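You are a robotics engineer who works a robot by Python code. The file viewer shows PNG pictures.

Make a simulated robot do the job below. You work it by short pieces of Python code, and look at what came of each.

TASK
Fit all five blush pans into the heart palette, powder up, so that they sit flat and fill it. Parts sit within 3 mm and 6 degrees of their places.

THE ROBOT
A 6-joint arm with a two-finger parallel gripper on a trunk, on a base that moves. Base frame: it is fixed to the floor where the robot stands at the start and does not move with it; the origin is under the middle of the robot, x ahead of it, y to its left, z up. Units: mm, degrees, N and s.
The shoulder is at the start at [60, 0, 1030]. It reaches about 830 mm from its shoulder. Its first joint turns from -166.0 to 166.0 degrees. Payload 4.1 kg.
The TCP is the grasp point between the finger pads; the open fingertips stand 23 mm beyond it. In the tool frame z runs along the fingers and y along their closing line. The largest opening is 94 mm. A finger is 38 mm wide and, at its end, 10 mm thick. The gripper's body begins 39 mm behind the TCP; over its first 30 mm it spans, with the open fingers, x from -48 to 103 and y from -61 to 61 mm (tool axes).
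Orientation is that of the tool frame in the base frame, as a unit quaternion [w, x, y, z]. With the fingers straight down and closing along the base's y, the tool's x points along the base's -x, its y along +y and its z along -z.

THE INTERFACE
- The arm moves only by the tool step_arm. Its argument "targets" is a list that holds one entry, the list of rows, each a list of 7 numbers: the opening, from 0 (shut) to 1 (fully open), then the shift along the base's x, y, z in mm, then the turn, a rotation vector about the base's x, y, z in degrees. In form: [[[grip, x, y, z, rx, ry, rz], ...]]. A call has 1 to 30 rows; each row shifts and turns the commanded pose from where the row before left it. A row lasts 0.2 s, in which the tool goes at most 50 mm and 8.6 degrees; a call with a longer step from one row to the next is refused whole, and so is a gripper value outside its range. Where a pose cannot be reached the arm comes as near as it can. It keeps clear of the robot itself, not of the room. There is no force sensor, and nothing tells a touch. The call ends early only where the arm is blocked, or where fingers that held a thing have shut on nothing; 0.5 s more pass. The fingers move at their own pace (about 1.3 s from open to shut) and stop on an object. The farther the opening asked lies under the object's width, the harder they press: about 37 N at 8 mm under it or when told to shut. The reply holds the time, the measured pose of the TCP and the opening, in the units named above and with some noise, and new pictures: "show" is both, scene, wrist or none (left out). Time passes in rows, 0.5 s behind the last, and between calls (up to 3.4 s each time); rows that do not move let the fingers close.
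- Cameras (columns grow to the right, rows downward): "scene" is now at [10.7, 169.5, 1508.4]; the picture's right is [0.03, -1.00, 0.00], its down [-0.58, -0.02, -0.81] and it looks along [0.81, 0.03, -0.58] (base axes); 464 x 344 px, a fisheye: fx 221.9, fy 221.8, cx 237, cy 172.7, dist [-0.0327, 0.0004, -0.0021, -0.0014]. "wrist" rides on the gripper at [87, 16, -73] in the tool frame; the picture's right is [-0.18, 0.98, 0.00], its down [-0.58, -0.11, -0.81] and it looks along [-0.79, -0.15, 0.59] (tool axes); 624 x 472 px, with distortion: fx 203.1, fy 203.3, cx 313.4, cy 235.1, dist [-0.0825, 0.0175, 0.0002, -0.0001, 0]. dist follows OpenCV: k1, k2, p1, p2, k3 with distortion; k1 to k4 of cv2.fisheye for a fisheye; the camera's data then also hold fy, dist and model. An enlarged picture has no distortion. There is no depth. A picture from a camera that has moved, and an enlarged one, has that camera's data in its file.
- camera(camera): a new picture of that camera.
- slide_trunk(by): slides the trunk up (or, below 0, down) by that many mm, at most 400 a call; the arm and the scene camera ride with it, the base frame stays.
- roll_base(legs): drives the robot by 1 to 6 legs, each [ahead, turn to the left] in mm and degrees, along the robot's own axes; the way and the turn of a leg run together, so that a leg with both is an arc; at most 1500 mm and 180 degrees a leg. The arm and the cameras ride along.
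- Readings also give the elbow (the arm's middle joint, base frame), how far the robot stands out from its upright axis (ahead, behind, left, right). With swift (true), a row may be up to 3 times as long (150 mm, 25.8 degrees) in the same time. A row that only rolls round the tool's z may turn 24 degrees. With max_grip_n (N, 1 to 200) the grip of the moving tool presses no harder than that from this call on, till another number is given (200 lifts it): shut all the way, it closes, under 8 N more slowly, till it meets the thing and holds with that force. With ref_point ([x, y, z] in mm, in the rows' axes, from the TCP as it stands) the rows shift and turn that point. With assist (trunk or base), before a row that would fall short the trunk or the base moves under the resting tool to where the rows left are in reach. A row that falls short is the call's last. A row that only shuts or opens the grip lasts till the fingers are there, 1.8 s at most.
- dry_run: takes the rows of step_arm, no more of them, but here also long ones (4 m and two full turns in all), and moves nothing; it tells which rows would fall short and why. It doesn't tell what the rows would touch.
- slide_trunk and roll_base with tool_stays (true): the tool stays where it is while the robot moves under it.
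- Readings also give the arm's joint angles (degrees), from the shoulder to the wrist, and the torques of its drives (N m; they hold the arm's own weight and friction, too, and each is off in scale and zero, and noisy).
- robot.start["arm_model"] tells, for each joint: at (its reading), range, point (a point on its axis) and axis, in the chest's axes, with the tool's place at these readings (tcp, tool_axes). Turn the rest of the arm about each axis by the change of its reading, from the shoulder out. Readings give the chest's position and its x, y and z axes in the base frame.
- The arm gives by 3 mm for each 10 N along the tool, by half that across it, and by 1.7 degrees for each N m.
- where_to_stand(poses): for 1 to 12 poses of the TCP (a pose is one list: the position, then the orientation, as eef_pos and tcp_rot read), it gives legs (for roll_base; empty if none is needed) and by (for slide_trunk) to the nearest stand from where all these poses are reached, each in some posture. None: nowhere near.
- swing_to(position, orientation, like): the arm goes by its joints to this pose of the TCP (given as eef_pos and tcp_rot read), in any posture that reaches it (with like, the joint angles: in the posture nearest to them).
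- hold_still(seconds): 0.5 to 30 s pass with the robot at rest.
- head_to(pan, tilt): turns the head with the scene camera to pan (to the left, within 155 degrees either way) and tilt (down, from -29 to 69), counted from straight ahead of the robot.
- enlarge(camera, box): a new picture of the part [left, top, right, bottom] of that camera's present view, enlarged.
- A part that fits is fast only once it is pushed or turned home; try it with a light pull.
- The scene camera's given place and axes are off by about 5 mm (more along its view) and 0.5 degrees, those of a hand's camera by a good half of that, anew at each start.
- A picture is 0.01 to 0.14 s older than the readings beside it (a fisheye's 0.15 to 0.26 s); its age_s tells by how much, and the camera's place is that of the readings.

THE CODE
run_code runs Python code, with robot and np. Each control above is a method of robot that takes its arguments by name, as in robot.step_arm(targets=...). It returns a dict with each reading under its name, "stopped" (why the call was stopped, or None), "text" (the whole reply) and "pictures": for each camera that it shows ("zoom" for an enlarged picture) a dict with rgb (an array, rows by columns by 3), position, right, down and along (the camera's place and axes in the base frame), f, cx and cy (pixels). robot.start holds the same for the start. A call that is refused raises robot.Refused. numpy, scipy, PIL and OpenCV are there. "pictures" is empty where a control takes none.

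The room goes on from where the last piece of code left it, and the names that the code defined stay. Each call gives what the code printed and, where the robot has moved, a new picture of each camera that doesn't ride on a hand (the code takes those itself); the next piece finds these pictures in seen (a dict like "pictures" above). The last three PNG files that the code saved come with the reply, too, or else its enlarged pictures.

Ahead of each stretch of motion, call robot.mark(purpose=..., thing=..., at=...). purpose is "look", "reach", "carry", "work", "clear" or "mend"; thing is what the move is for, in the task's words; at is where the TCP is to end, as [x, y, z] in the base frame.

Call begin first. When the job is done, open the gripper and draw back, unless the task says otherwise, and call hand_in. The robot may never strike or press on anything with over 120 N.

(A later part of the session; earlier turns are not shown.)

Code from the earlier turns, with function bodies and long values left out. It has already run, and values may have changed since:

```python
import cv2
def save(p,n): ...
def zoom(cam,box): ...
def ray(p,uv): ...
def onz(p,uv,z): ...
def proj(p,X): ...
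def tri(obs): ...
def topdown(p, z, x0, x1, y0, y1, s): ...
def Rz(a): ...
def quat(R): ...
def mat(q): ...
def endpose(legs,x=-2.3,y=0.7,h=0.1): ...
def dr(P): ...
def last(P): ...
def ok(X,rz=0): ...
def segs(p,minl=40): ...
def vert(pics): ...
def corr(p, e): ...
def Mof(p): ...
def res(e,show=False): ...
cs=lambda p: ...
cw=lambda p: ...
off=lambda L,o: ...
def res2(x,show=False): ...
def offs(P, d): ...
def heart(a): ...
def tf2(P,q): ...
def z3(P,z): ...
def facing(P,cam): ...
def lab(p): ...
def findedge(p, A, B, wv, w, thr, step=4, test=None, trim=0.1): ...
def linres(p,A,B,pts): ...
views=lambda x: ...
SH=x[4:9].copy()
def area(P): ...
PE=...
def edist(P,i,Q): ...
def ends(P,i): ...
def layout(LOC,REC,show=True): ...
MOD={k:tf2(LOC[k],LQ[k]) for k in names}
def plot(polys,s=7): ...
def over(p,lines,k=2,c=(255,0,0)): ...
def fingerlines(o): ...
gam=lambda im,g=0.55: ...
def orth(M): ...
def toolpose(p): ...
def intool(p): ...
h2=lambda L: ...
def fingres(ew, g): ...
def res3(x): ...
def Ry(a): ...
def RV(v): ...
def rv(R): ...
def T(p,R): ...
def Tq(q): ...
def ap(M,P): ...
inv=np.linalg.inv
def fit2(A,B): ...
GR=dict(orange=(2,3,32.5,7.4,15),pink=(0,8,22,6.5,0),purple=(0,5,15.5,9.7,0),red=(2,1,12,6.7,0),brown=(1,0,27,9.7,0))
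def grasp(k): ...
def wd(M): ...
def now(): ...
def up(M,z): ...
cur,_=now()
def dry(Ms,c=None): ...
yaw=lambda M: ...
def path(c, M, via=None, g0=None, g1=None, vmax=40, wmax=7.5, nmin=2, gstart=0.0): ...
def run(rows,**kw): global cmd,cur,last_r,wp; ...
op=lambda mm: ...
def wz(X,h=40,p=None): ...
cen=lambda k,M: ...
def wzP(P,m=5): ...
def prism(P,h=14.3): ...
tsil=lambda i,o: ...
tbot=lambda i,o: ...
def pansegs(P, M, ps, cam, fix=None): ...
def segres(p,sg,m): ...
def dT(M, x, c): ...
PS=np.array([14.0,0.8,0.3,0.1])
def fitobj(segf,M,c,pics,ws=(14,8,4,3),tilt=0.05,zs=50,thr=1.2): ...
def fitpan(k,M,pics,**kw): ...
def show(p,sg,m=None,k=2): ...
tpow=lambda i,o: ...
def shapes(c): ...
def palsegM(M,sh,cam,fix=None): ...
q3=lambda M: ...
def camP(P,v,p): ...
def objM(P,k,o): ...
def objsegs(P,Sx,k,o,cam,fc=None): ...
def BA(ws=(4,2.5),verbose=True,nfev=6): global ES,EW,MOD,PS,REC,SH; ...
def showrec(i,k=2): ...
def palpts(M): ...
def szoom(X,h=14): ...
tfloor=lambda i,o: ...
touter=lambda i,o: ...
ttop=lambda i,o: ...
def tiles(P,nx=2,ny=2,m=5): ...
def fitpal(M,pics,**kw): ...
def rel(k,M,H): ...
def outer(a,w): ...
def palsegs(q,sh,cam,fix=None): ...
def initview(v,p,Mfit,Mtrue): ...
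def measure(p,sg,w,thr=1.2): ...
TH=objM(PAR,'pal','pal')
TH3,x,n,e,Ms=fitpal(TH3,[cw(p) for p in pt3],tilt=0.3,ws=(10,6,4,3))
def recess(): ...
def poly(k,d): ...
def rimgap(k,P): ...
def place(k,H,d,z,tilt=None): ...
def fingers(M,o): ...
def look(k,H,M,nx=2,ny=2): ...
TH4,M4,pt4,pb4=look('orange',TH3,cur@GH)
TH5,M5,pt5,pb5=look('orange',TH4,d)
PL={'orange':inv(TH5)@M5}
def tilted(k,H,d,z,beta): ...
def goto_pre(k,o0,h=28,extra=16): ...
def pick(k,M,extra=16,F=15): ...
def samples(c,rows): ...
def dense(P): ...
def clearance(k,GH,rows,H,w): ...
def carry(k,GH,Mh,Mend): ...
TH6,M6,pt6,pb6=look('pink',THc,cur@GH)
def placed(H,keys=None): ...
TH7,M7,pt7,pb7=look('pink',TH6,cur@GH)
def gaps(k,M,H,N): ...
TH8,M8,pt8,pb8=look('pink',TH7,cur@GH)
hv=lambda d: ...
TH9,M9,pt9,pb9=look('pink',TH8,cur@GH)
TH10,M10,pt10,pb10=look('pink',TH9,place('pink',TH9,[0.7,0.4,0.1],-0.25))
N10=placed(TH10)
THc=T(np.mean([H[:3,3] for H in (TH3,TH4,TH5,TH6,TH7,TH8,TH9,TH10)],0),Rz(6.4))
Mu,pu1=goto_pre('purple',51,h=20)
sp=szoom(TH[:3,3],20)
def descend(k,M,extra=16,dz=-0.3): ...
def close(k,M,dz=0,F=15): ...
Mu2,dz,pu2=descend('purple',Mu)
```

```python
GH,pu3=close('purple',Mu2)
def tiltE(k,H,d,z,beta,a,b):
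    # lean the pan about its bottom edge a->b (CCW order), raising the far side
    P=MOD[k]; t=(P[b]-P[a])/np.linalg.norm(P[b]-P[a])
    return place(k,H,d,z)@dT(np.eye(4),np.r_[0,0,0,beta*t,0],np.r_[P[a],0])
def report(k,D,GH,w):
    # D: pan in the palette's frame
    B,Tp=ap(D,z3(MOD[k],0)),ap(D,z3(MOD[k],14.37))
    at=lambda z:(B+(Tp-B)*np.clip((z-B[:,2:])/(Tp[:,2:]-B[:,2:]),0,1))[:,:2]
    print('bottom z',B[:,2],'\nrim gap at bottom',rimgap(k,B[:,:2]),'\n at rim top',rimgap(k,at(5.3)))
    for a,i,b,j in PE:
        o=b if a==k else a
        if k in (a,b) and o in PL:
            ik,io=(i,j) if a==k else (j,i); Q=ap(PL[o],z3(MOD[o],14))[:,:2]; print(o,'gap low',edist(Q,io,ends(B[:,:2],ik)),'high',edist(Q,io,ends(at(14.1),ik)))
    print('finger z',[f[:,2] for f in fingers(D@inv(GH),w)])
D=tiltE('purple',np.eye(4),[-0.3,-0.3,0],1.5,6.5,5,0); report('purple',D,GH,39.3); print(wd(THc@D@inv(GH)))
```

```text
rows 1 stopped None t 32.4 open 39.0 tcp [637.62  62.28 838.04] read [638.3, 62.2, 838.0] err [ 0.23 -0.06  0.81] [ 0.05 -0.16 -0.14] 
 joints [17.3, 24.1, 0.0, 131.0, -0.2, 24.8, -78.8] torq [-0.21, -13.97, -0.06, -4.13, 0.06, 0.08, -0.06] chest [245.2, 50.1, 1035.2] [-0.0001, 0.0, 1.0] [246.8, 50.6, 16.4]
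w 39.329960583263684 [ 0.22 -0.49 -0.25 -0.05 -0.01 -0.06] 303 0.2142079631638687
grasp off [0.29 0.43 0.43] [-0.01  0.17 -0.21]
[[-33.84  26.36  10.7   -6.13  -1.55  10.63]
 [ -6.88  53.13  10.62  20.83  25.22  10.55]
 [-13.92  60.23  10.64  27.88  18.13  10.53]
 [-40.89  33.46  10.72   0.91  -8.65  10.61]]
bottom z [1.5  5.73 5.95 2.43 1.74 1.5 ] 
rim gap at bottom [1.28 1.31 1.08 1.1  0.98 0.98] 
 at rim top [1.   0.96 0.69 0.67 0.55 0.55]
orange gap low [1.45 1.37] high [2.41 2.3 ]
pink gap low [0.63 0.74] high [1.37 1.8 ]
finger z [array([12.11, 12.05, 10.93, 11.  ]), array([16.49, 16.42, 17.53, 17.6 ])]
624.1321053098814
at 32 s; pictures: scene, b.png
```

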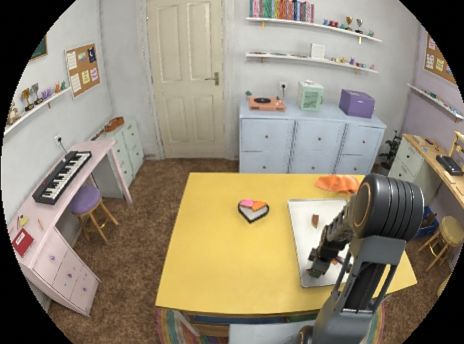

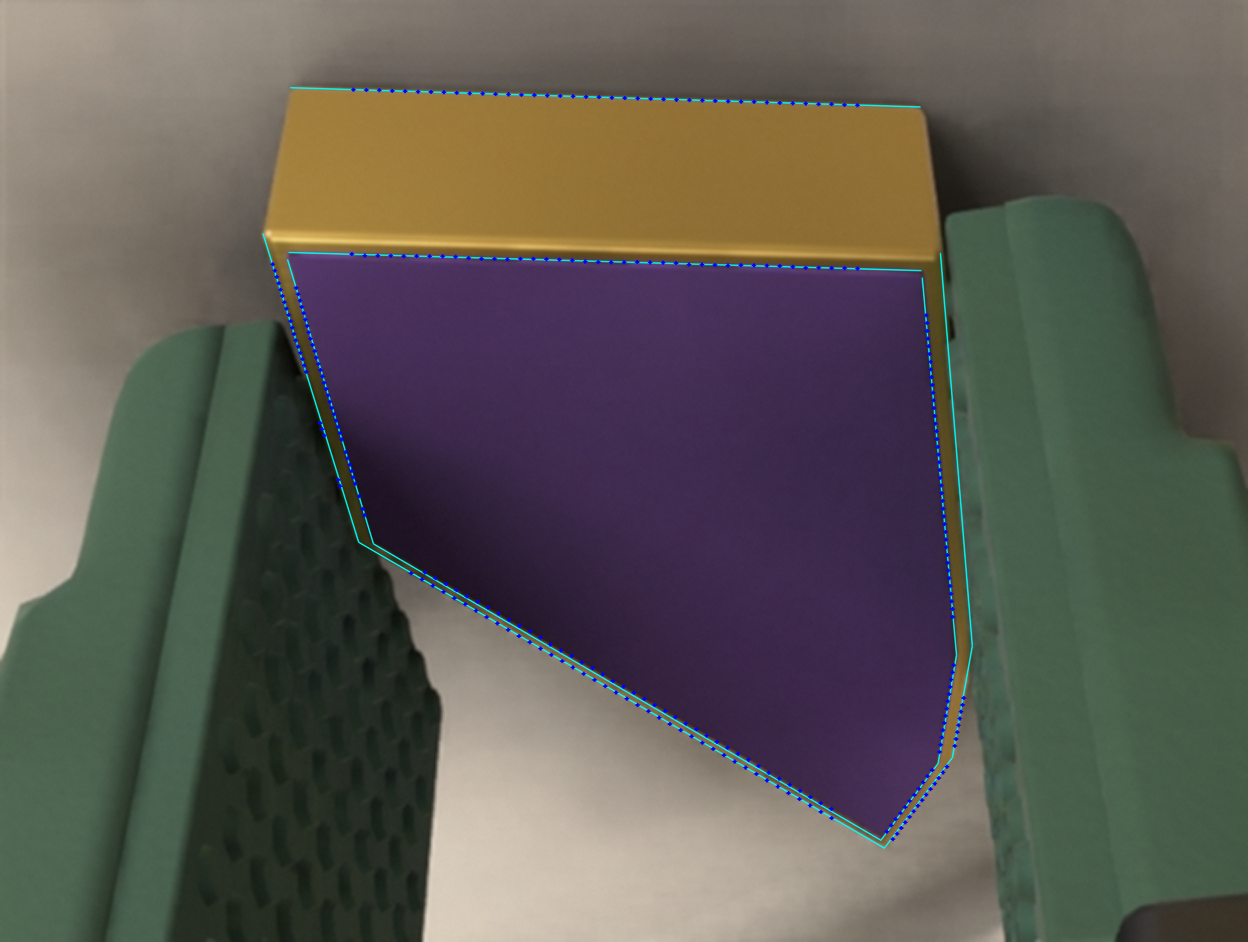

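```python
carry('purple',GH,tiltE('purple',THc,[-5,2,0],10,6.5,5,0),tiltE('purple',THc,[-0.3,-0.3,0],0.6,6.5,5,0))
TH11,M11,pt11,pb11=look('purple',THc,cur@GH); N11=placed(TH11)
```

```text
every row is in reach {'orange': 6.1, 'pink': 5.5}
rows 14 stopped None t 35.6 open 39.0 tcp [856.2  391.11 853.56] read [857.3, 392.0, 855.2] err [1.03 0.98 0.84] [ 0.14 -0.02 -0.02] 
 joints [-15.5, 69.8, 0.0, 39.9, -6.3, 68.4, -17.2] torq [-0.23, -28.62, -0.18, -8.6, -0.18, -0.04, -0.08] chest [245.4, 50.2, 1035.1] [0.0, 0.0002, 1.0] [246.8, 50.6, 16.4]
pal [873.1  360.98 807.87] [-0.09  0.02  6.28] 364 0.1
pan moved [-0.01 -0.07 -0.03 -0.27  0.09 -0.13] 203 0.13
rel [-4.48  3.28 11.74 -4.59 -4.36  0.11] 
rim gaps [-3.22 -3.17 -4.19 -4.16 -4.44 -4.38] 
bottom z [10.21 14.35 14.5  10.96 10.31 10.11]
orange [ 0.31 -1.01 -0.24  0.02 -0.06 -0.11] 245 0.2
pink [-0.83  0.07  0.57  0.39  0.05 -0.26] 59 0.07
at 36 s; pictures: scene, a.png, b.png, c.png
```

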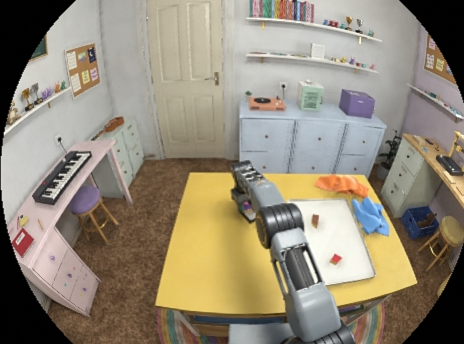

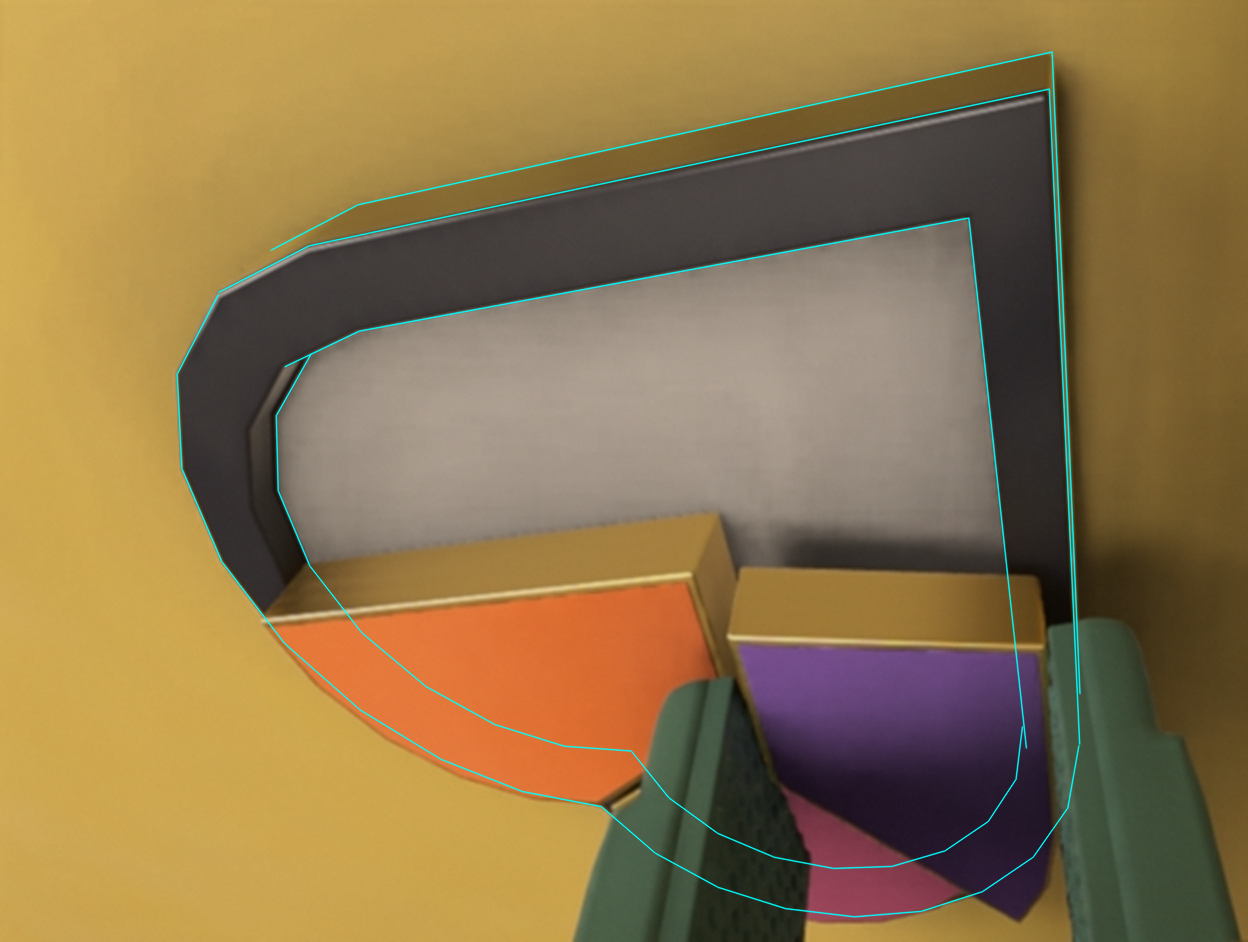

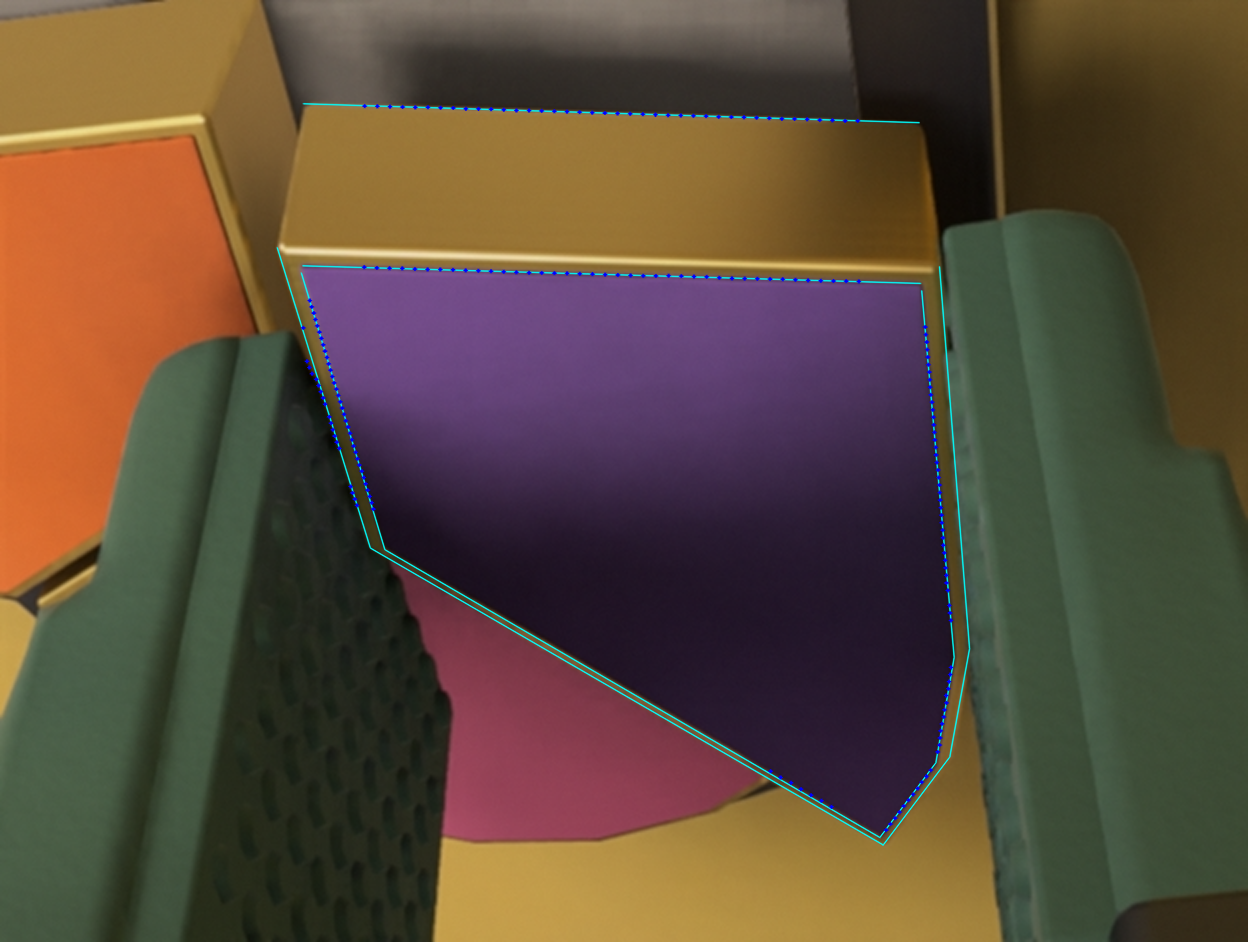

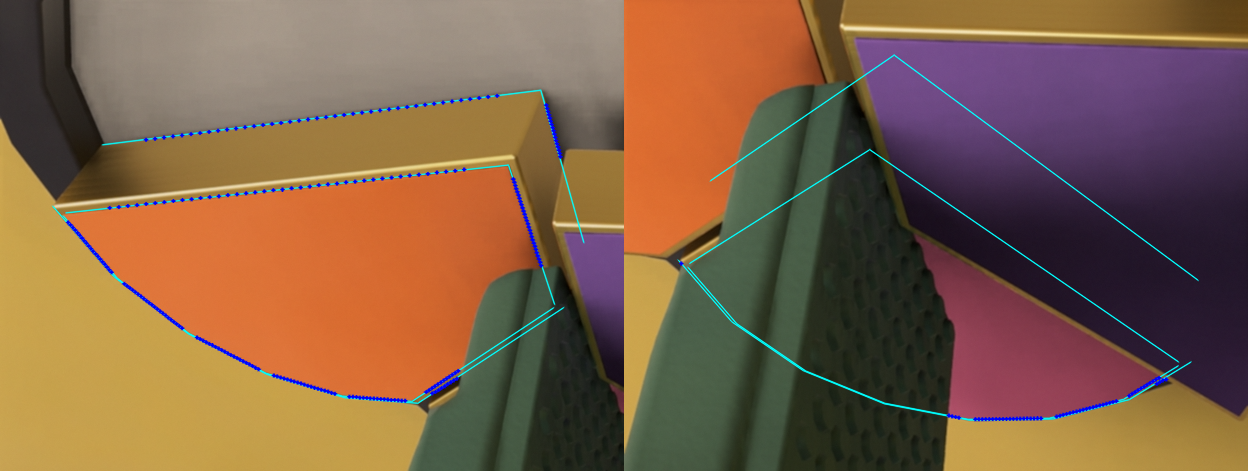

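```python
def fine(B,n=4,g=0):
    d=np.r_[B[:3,3]-cur[:3,3],rv(B[:3,:3]@cur[:3,:3].T)]; t=np.linspace(0,1,n+1); s=1-(1-t)**2*(1+1.2*t)
    return [[g]+list(map(float,d*a)) for a in np.diff(s)]
GH=inv(cur)@M11
r=run(fine(tiltE('purple',TH11,[-0.6,-0.6,0],7.0,6.5,5,0)@inv(GH)))
TH12,M12,pt12,pb12=look('purple',TH11,cur@GH); N12=placed(TH12,['orange']); PL['orange']=inv(TH12)@N12['orange'][0]; report('purple',inv(TH12)@M12,inv(cur)@M12,39.3)
```

```text
rows 4 stopped None t 36.8 open 39.0 tcp [859.53 386.46 849.48] read [860.2, 385.3, 848.2] err [ 0.29 -0.28 -0.14] [0.14 0.3  0.25] 
 joints [-14.9, 70.1, 0.0, 39.9, -6.3, 68.0, -17.8] torq [0.18, -28.94, 0.01, -8.38, -0.17, -0.1, -0.09] chest [245.3, 50.1, 1035.1] [0.0, 0.0001, 1.0] [246.8, 50.6, 16.4]
pal [873.36 362.08 807.96] [0.26 0.15 6.54] 328 0.12
pan moved [-0.06 -0.02  0.09  0.1   0.07  0.03] 193 0.12
rel [-2.06 -2.64  7.44 -4.8  -4.33  0.05] 
rim gaps [3.16 3.2  2.08 2.1  1.48 1.49] 
bottom z [ 5.95 10.2  10.28  6.55  5.92  5.75]
orange [ 0.82 -1.22 -0.66  0.51  0.57  0.5 ] 190 0.08
bottom z [ 5.95 10.2  10.28  6.55  5.92  5.75] 
rim gap at bottom [3.16 3.2  2.08 2.1  1.48 1.49] 
 at rim top [3.16 3.2  2.08 2.1  1.48 1.49]
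orange gap low [1.48 1.3 ] high [1.92 1.73]
pink gap low [1.98 2.12] high [2.31 2.78]
finger z [array([16.4 , 16.27, 15.16, 15.29]), array([20.76, 20.63, 21.74, 21.87])]
at 37 s; pictures: scene, a.png, b.png, c.png
```

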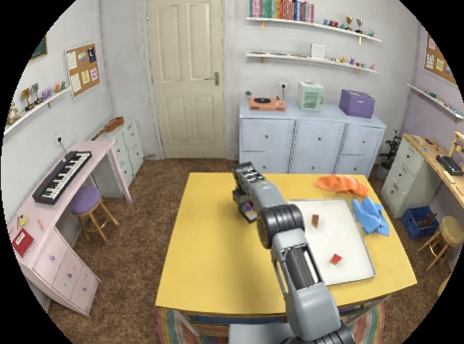

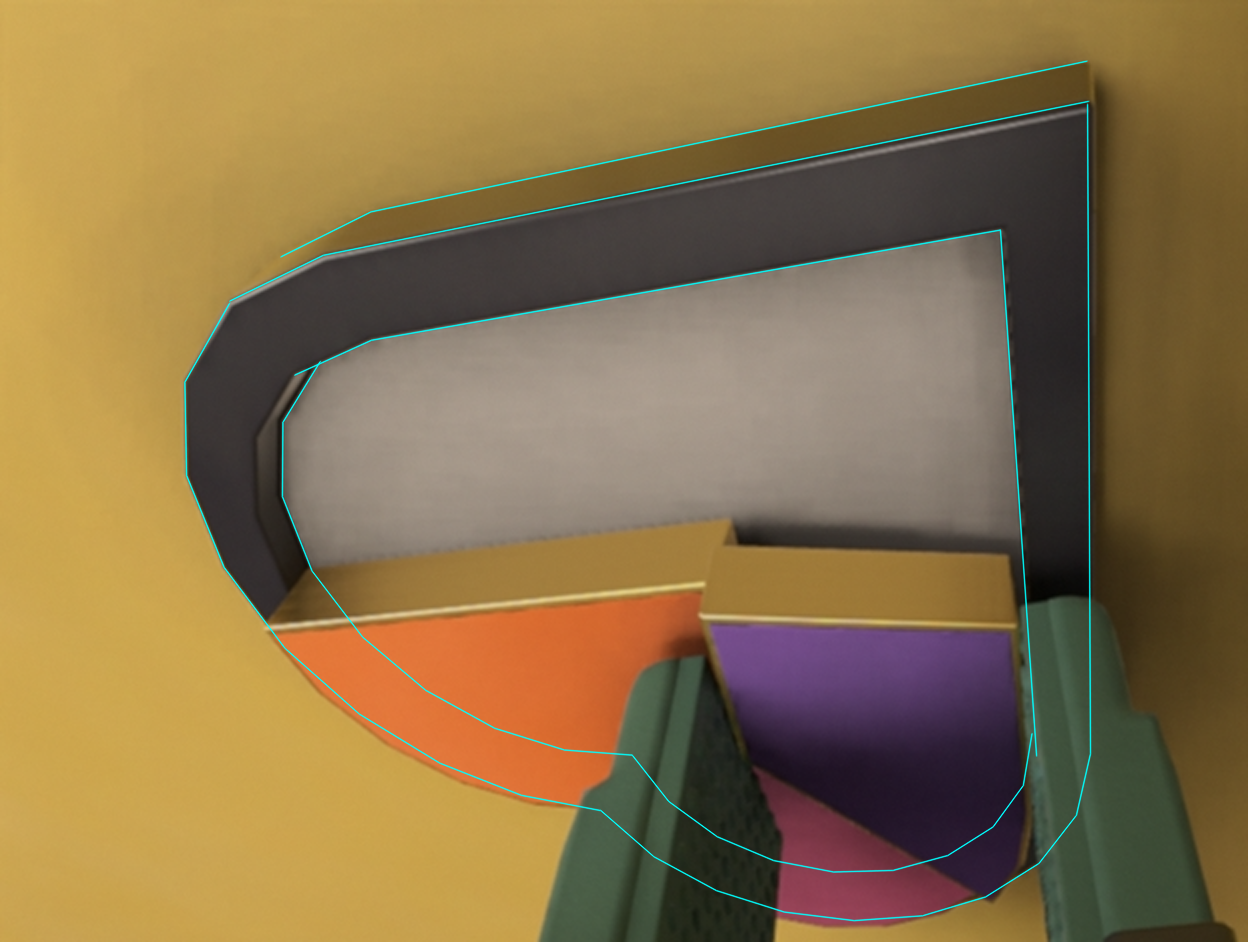

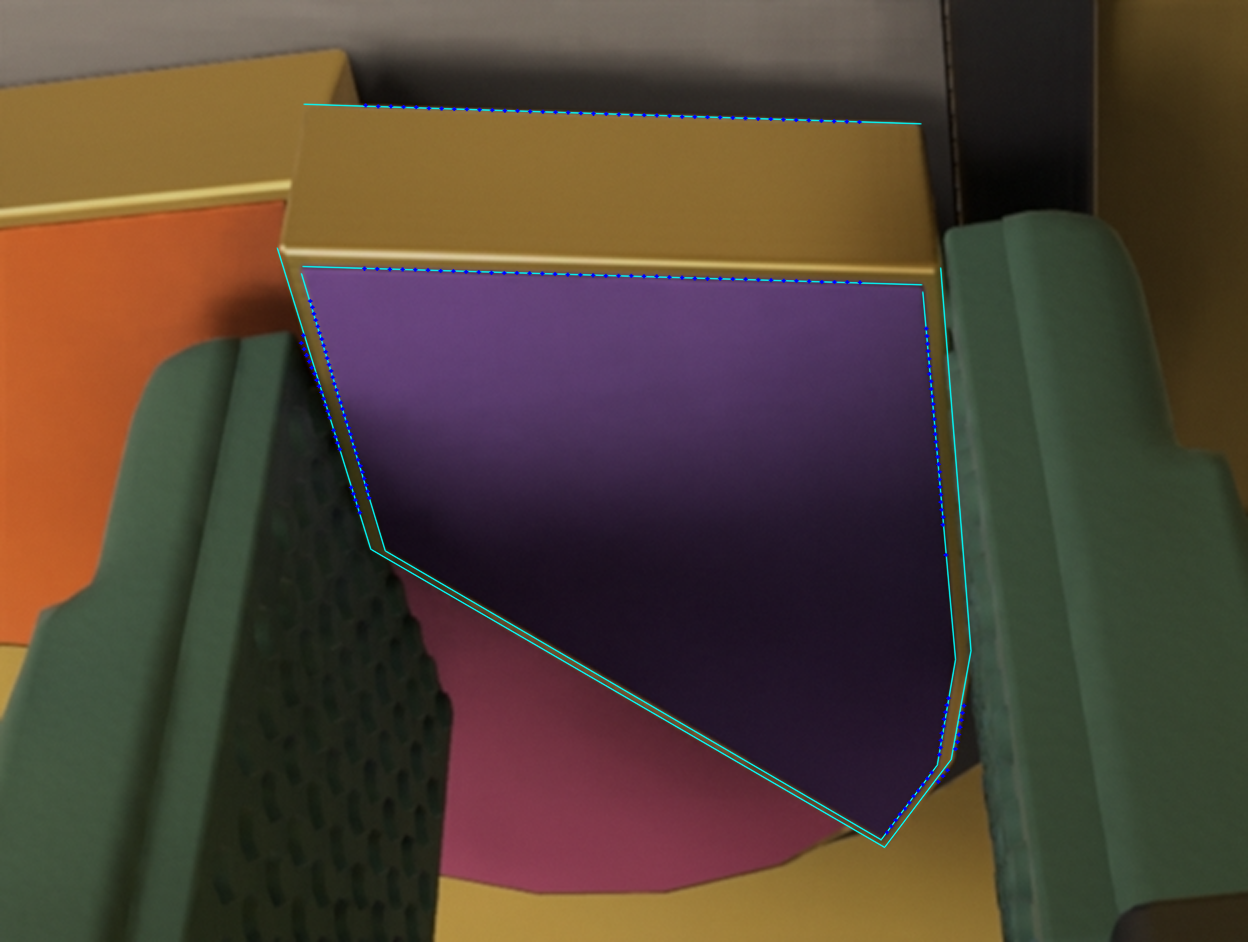

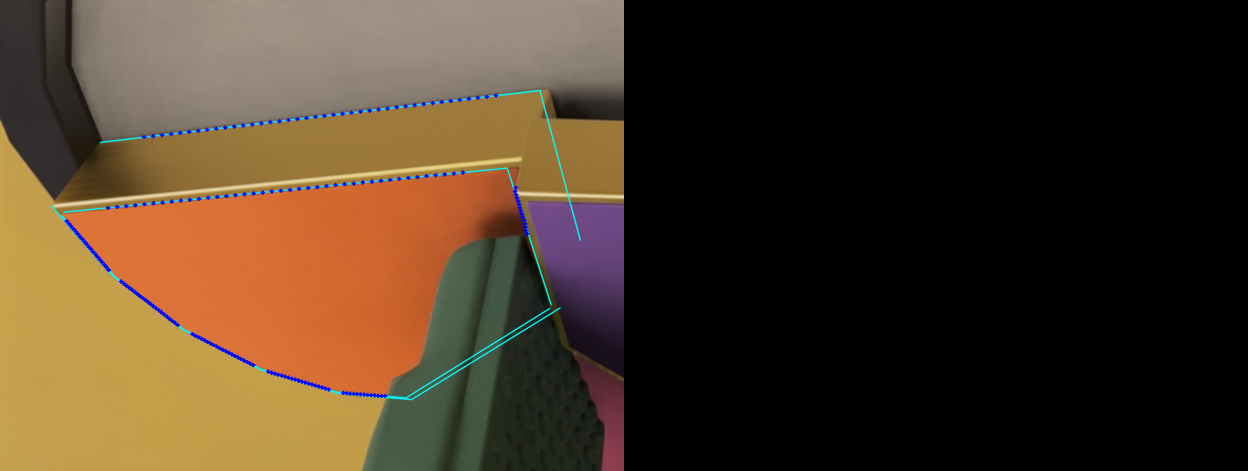

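```python
def palsegs(q,sh,cam,fix=None):
    Hh=heart(sh[0]+sh[6])-[sh[6]*0.85,0]; I=offs(Hh,sh[1]+0.05); Ln=offs(Hh,sh[1]-sh[5]); O=outer(sh[0]+sh[6],sh[1]+sh[2])-[sh[6]*0.85,0]; O2=offs(O,-0.12)
    fc=np.r_[[edist(I,i,cam[:2])[0]/cam[2]-(sh[5]+0.05)/(sh[3]-0.3) for i in range(20)],[edist(O,i,cam[:2])[0]/cam[2] for i in range(20)]] if fix is None else fix; out=[]
    for i in range(20):
        j=(i+1)%20
        if fc[i]>0: out.append((np.r_[I[i],sh[3]-0.3],np.r_[I[j],sh[3]-0.3],(1,0,0),tfloor))
        else: out.append((np.r_[Ln[i],0],np.r_[Ln[j],0],(1,0,0),tfloor))
        if fc[20+i]>0:
            out.append((np.r_[O[i],sh[3]-0.35],np.r_[O[j],sh[3]-0.35],(0,0,-1.5),ttop))
            if fc[20+i]>0.2: out.append((np.r_[O[i],-sh[4]],np.r_[O[j],-sh[4]],(-1,0,0),lambda i,o:touter(i,o) and i[2]>8))
        else: out.append((np.r_[O2[i],sh[3]-0.15],np.r_[O2[j],sh[3]-0.15],(-1,0,0),lambda i,o:touter(i,o) and i[2]<12))
    return out,fc
OCC=[]
def measure(p,sg,w,thr=1.2):
    m=[findedge(p,A,B,wv,w,min(thr,1.8),test=t) for A,B,wv,t in sg]
    hs=[cv2.convexHull(proj(p,X).astype(np.float32)) for X in OCC]
    return [np.array([q for q in a if all(cv2.pointPolygonTest(h,(float(q[0]),float(q[1])),True)<-4 for h in hs)]).reshape(-1,2) for a in m]
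def fbox(o): return [ap(cur,[(x,s*y,z) for x in (19,-19) for y in (o/2-0.5,o/2+11) for z in (23,-30)]) for s in (1,-1)]
def survey(k,GH,H=None,keys=(),M=None,o=None):
    global cur,wp,OCC
    rr=robot.camera(camera='wrist'); wp=rr['pictures']['wrist']; cur=T(*toolpose(wp)); H=THc if H is None else H
    M=cur@GH if M is None else M; o=last_r['opening']
    OCC=[]; pb=wzP(ap(M,prism(MOD[k])),10); M1,x,n,e,Ms=fitpan(k,M,[cw(pb)],tilt=5,ws=(18,10,5,3)); print('pan moved',x,n,round(e,2))
    save(show(cw(pb),pansegs(MOD[k],M1,PS,cw(pb)['position'])[0],Ms[0][1]),'b.png')
    base=fbox(o)+[ap(M1,prism(MOD[k]))]; OCC=base+[ap(H@PL[q],prism(MOD[q])) for q in PL if q!=k]
    pts_=tiles(palpts(H)); pa=wzP(palpts(H),6)
    H1,x,n,e,Ms=fitpal(H,[cw(pa)],tilt=0.3,ws=(12,6,3)); H1,_,n,e,Ms=fitpal(H1,[cw(p) for p in pts_],tilt=0.5,ws=(6,4,3)); print('pal',H1[:3,3],rv(H1[:3,:3]),n,round(e,2))
    save(show(cw(pa),palsegM(H1,SH,cw(pa)['position'])[0]),'a.png'); print('rel',rel(k,M1,H1))
    OCC=base
    if keys:
        N=placed(H1,keys)
        for q in N: PL[q]=inv(H1)@N[q][0]
    OCC=[]; report(k,inv(H1)@M1,inv(cur)@M1,o)
    return H1,M1,inv(cur)@M1
PL['orange']=inv(TH11)@N11['orange'][0]
H_,M_,GH=survey('purple',GH,keys=['orange'])
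Hx,_,n,e,_=fitpal(TH12,[cw(p) for p in pt12],tilt=0.5,ws=(8,6,4,3)); print('right after the move',rel('purple',M12,Hx),n,e)
Hx,_,n,e,_=fitpal(TH11,[cw(p) for p in pt11],tilt=0.5,ws=(8,6,4,3)); print('right after the carry',rel('purple',M11,Hx),n,e)
```

```text
pan moved [-0.04 -0.02  0.08  0.08  0.04 -0.01] 202 0.13
pal [872.98 362.28 808.06] [-0.02  0.05  6.42] 340 0.12
rel [-1.74 -2.94  7.5  -4.53 -4.28  0.13]
orange [ 0.56 -1.11 -0.55 -0.38 -0.34 -0.34] 177 0.17
bottom z [ 6.   10.08 10.22  6.71  6.09  5.89] 
rim gap at bottom [3.48 3.54 2.46 2.5  1.89 1.96] 
 at rim top [3.48 3.54 2.46 2.5  1.89 1.96]
orange gap low [0.01 0.22] high [0.45 0.64]
pink gap low [1.58 1.81] high [1.91 2.44]
finger z [array([16.5 , 16.46, 15.39, 15.43]), array([20.64, 20.6 , 21.67, 21.71])]
right after the move [-1.75 -2.93  7.49 -4.51 -4.27  0.16] 339 0.13528250511500595
right after the carry [-4.47  3.27 11.75 -4.58 -4.36  0.1 ] 362 0.10248331869475003
at 37 s; pictures: b.png, a.png, c.png
```

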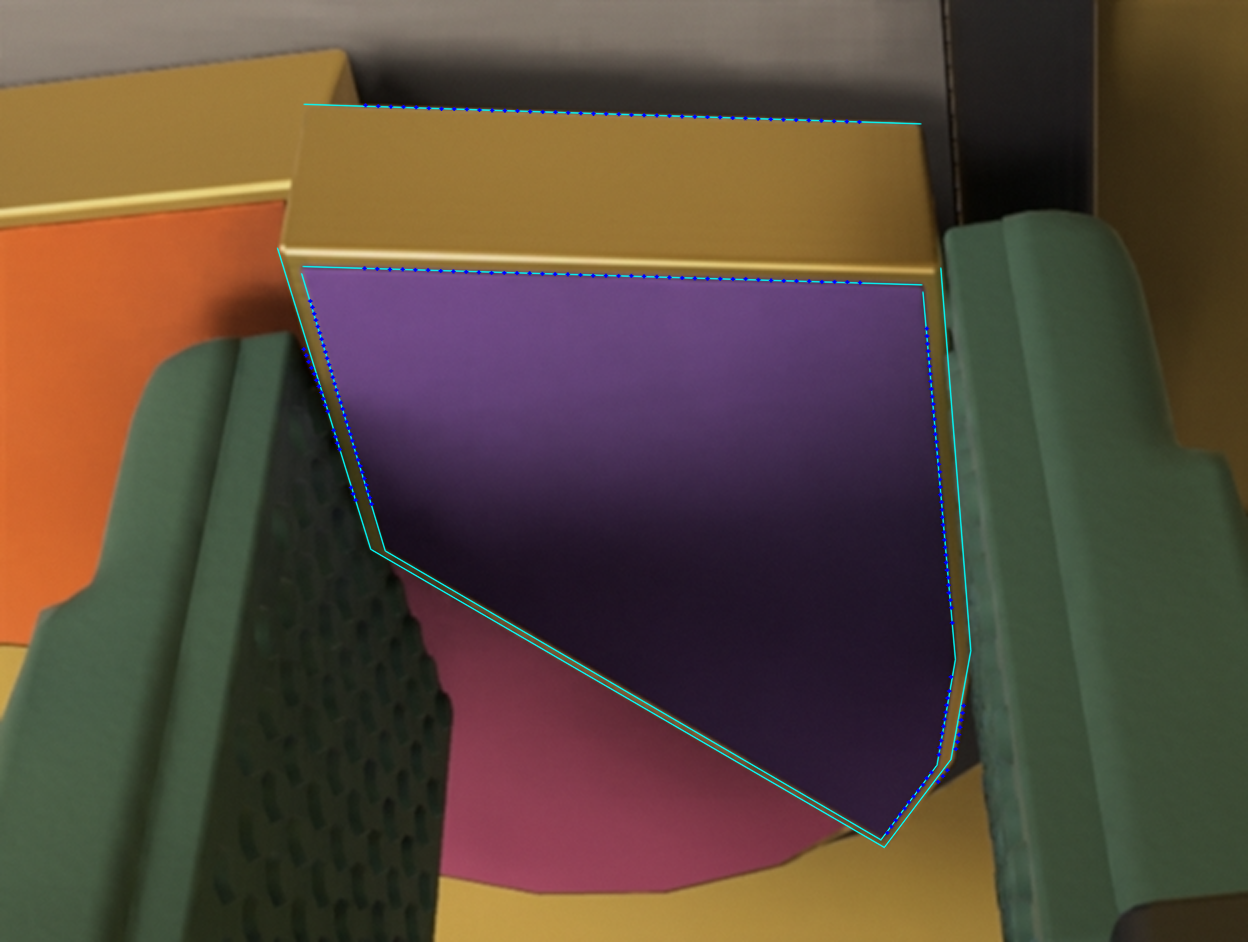

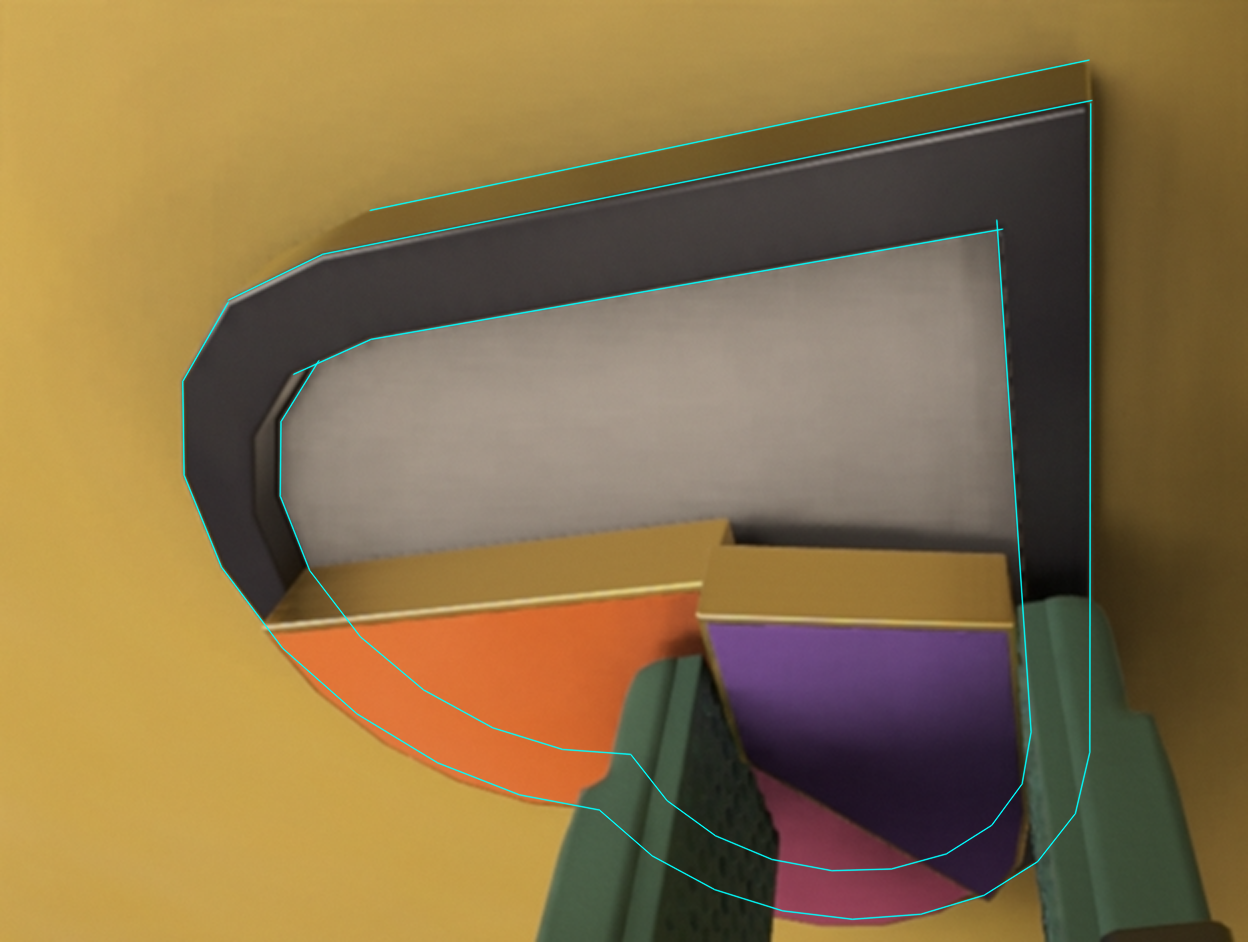

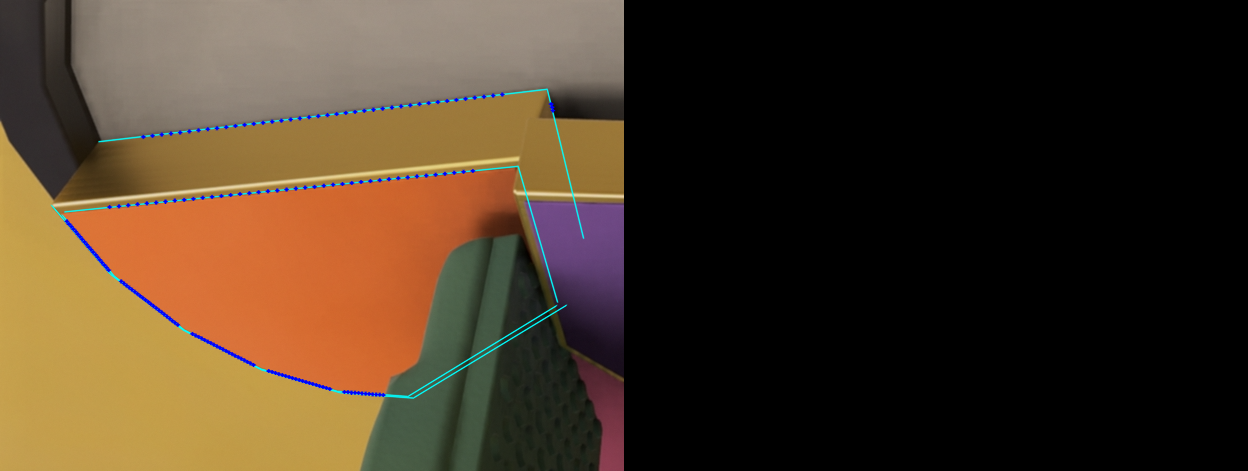

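```python
def slow(d,n=4,rot=(0,0,0),g=0):
    t=np.linspace(0,1,n+1); s=np.diff(1-(1-t)**2*(1+1.2*t)); v=np.r_[hv(d),hv(rot)]
    return [[g]+list(map(float,v*a)) for a in s]
r=run(slow([0.6,1.6,-4.7]))
H_,M_,GH=survey('purple',GH,keys=['orange'])
```

```text
rows 4 stopped None t 37.8 open 39.0 tcp [859.82 388.   844.04] read [860.6, 387.2, 843.8] err [ 0.16 -0.4  -0.87] [0.04 0.25 0.22] 
 joints [-15.0, 71.1, 0.0, 38.9, -6.3, 68.0, -17.7] torq [-0.55, -28.5, -0.18, -9.05, -0.16, -0.01, -0.05] chest [245.4, 50.2, 1035.1] [0.0001, 0.0002, 1.0] [246.8, 50.6, 16.4]
pan moved [ 0.01  0.06 -0.16  0.    0.25  0.19] 230 0.22
pal [872.87 361.86 807.58] [-0.1   0.03  6.4 ] 329 0.1
rel [-1.12 -1.04  2.42 -4.52 -4.07  0.32]
orange [ 0.75 -1.13 -0.64 -0.19 -0.17 -0.16] 188 0.15
bottom z [1.02 5.02 5.09 1.57 0.98 0.83] 
rim gap at bottom [1.73 1.82 1.2  1.28 0.95 1.12] 
 at rim top [1.37 1.41 0.74 0.8  0.47 0.67]
orange gap low [1.26 1.46] high [2.22 2.42]
pink gap low [1.14 1.55] high [1.87 2.56]
finger z [array([11.57, 11.53, 10.46, 10.5 ]), array([15.74, 15.7 , 16.77, 16.81])]
at 38 s; pictures: scene, b.png, a.png, c.png
```

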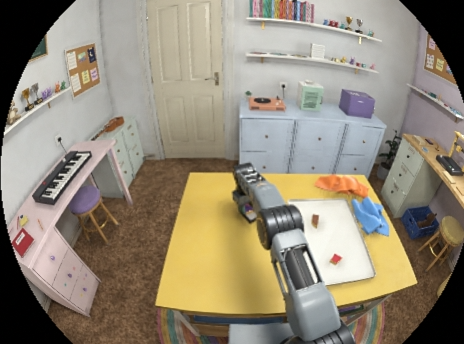

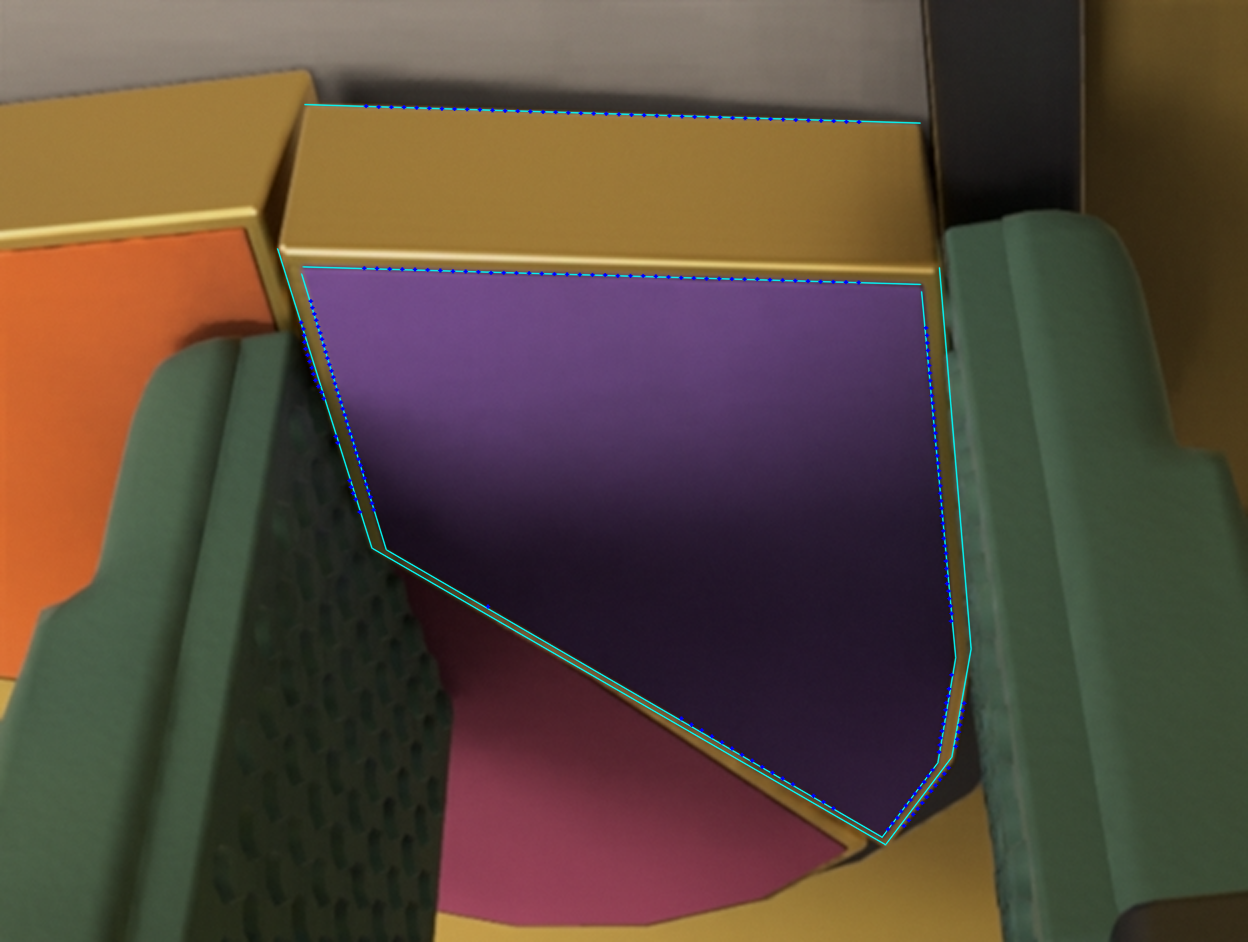

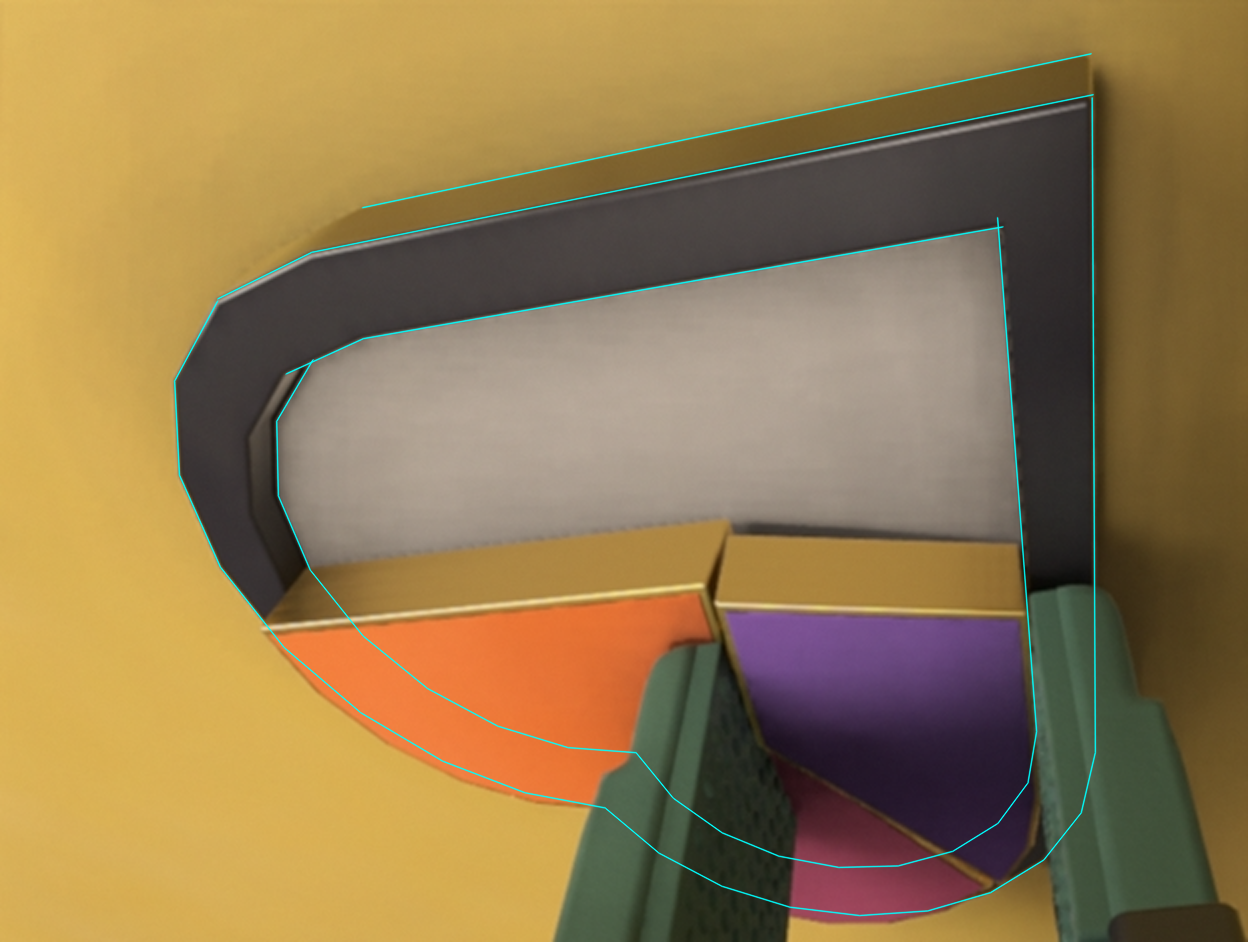

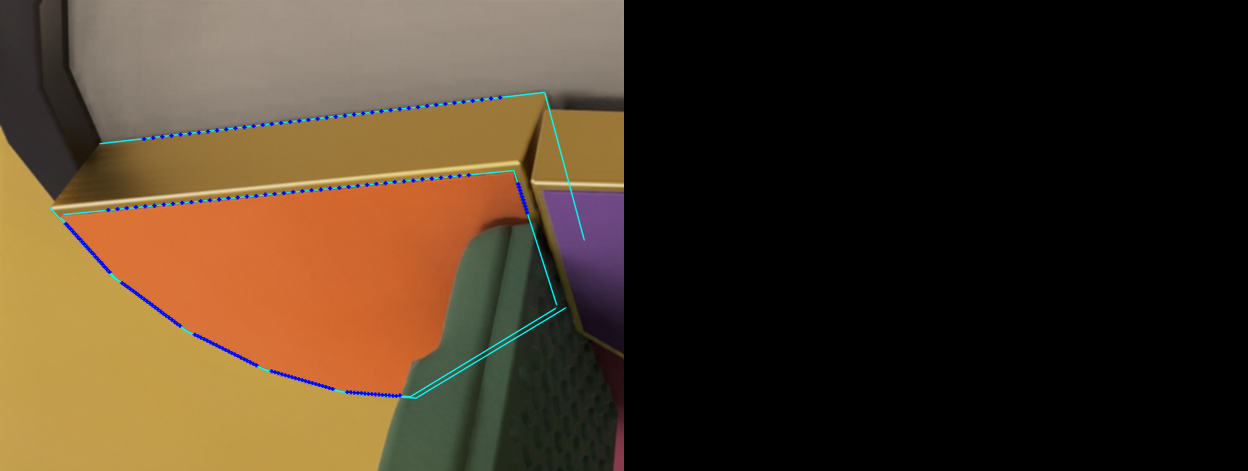

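```python
r=run(slow([1.35,1.25,0],3,rot=(0,0,-0.25)))
H_,M_,GH=survey('purple',GH)
d=rel('purple',M_,H_)
if np.abs(d[:2]).max()<0.7:
    robot.mark(purpose='clear',thing='purple blush pan',at=[float(v) for v in cur[:3,3]+[0,0,25]])
    r=run([[op(48)]+[0]*6])
    H_,M_,_=survey('purple',GH,M=cur@GH@inv(M_)@place('purple',H_,[d[0],d[1],0],-0.27),keys=['orange']); PL['purple']=inv(H_)@M_
```

```text
rows 3 stopped None t 38.5 open 39.0 tcp [861.29 389.8  844.51] read [861.5, 390.5, 843.7] err [ 0.43  0.01 -0.4 ] [ 0.07  0.21 -0.1 ] 
 joints [-15.1, 72.2, 0.0, 36.9, -6.3, 69.1, -17.2] torq [-0.65, -28.57, 0.11, -8.65, -0.22, -0.03, 0.07] chest [245.4, 50.3, 1035.1] [0.0001, 0.0002, 1.0] [246.8, 50.6, 16.4]
pan moved [-0.   -0.   -0.01 -0.02  0.03  0.01] 227 0.24
pal [872.92 361.77 808.53] [-0.05 -0.02  6.33] 327 0.12
rel [ 0.52  0.65  1.9  -4.58 -4.   -0.17]
bottom z [0.54 4.55 4.58 1.01 0.44 0.3 ] 
rim gap at bottom [0.74 0.73 0.93 0.9  1.   0.89] 
 at rim top [0.33 0.26 0.41 0.37 0.47 0.38]
orange gap low [1.74 1.74] high [2.76 2.76]
pink gap low [-0.08 -0.11] high [0.68 0.93]
finger z [array([11.08, 11.02,  9.95, 10.01]), array([15.26, 15.2 , 16.27, 16.33])]
rows 1 stopped None t 39.2 open 47.5 tcp [861.21 389.83 844.65] read [861.5, 390.6, 843.9] err [ 0.35  0.04 -0.26] [ 0.09  0.19 -0.1 ] 
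 joints [-15.1, 72.1, 0.0, 36.9, -6.3, 69.1, -17.2] torq [-0.55, -27.88, 0.1, -8.37, -0.19, 0.02, 0.02] chest [245.3, 50.2, 1035.1] [0.0, 0.0001, 1.0] [246.8, 50.6, 16.4]
pan moved [-0.    0.33 -0.46 -0.15  0.38 -0.56] 249 0.26
pal [872.88 361.76 808.47] [-0.07 -0.03  6.32] 341 0.12
rel [ 0.47  1.01 -0.51 -0.07  0.38 -0.55]
orange [ 0.71 -1.12 -0.6  -0.22 -0.22 -0.18] 209 0.15
bottom z [-0.32 -0.42 -0.56 -0.67 -0.59 -0.51] 
rim gap at bottom [0.5  0.38 0.65 0.53 0.69 0.37] 
 at rim top [0.5  0.38 0.67 0.55 0.71 0.39]
orange gap low [2.06 1.91] high [2.01 1.86]
pink gap low [ 0.05 -0.18] high [-0.04 -0.27]
finger z [array([10.84, 10.8 ,  9.73,  9.77]), array([15.91, 15.87, 16.94, 16.98])]
at 39 s; pictures: scene, b.png, a.png, c.png
```

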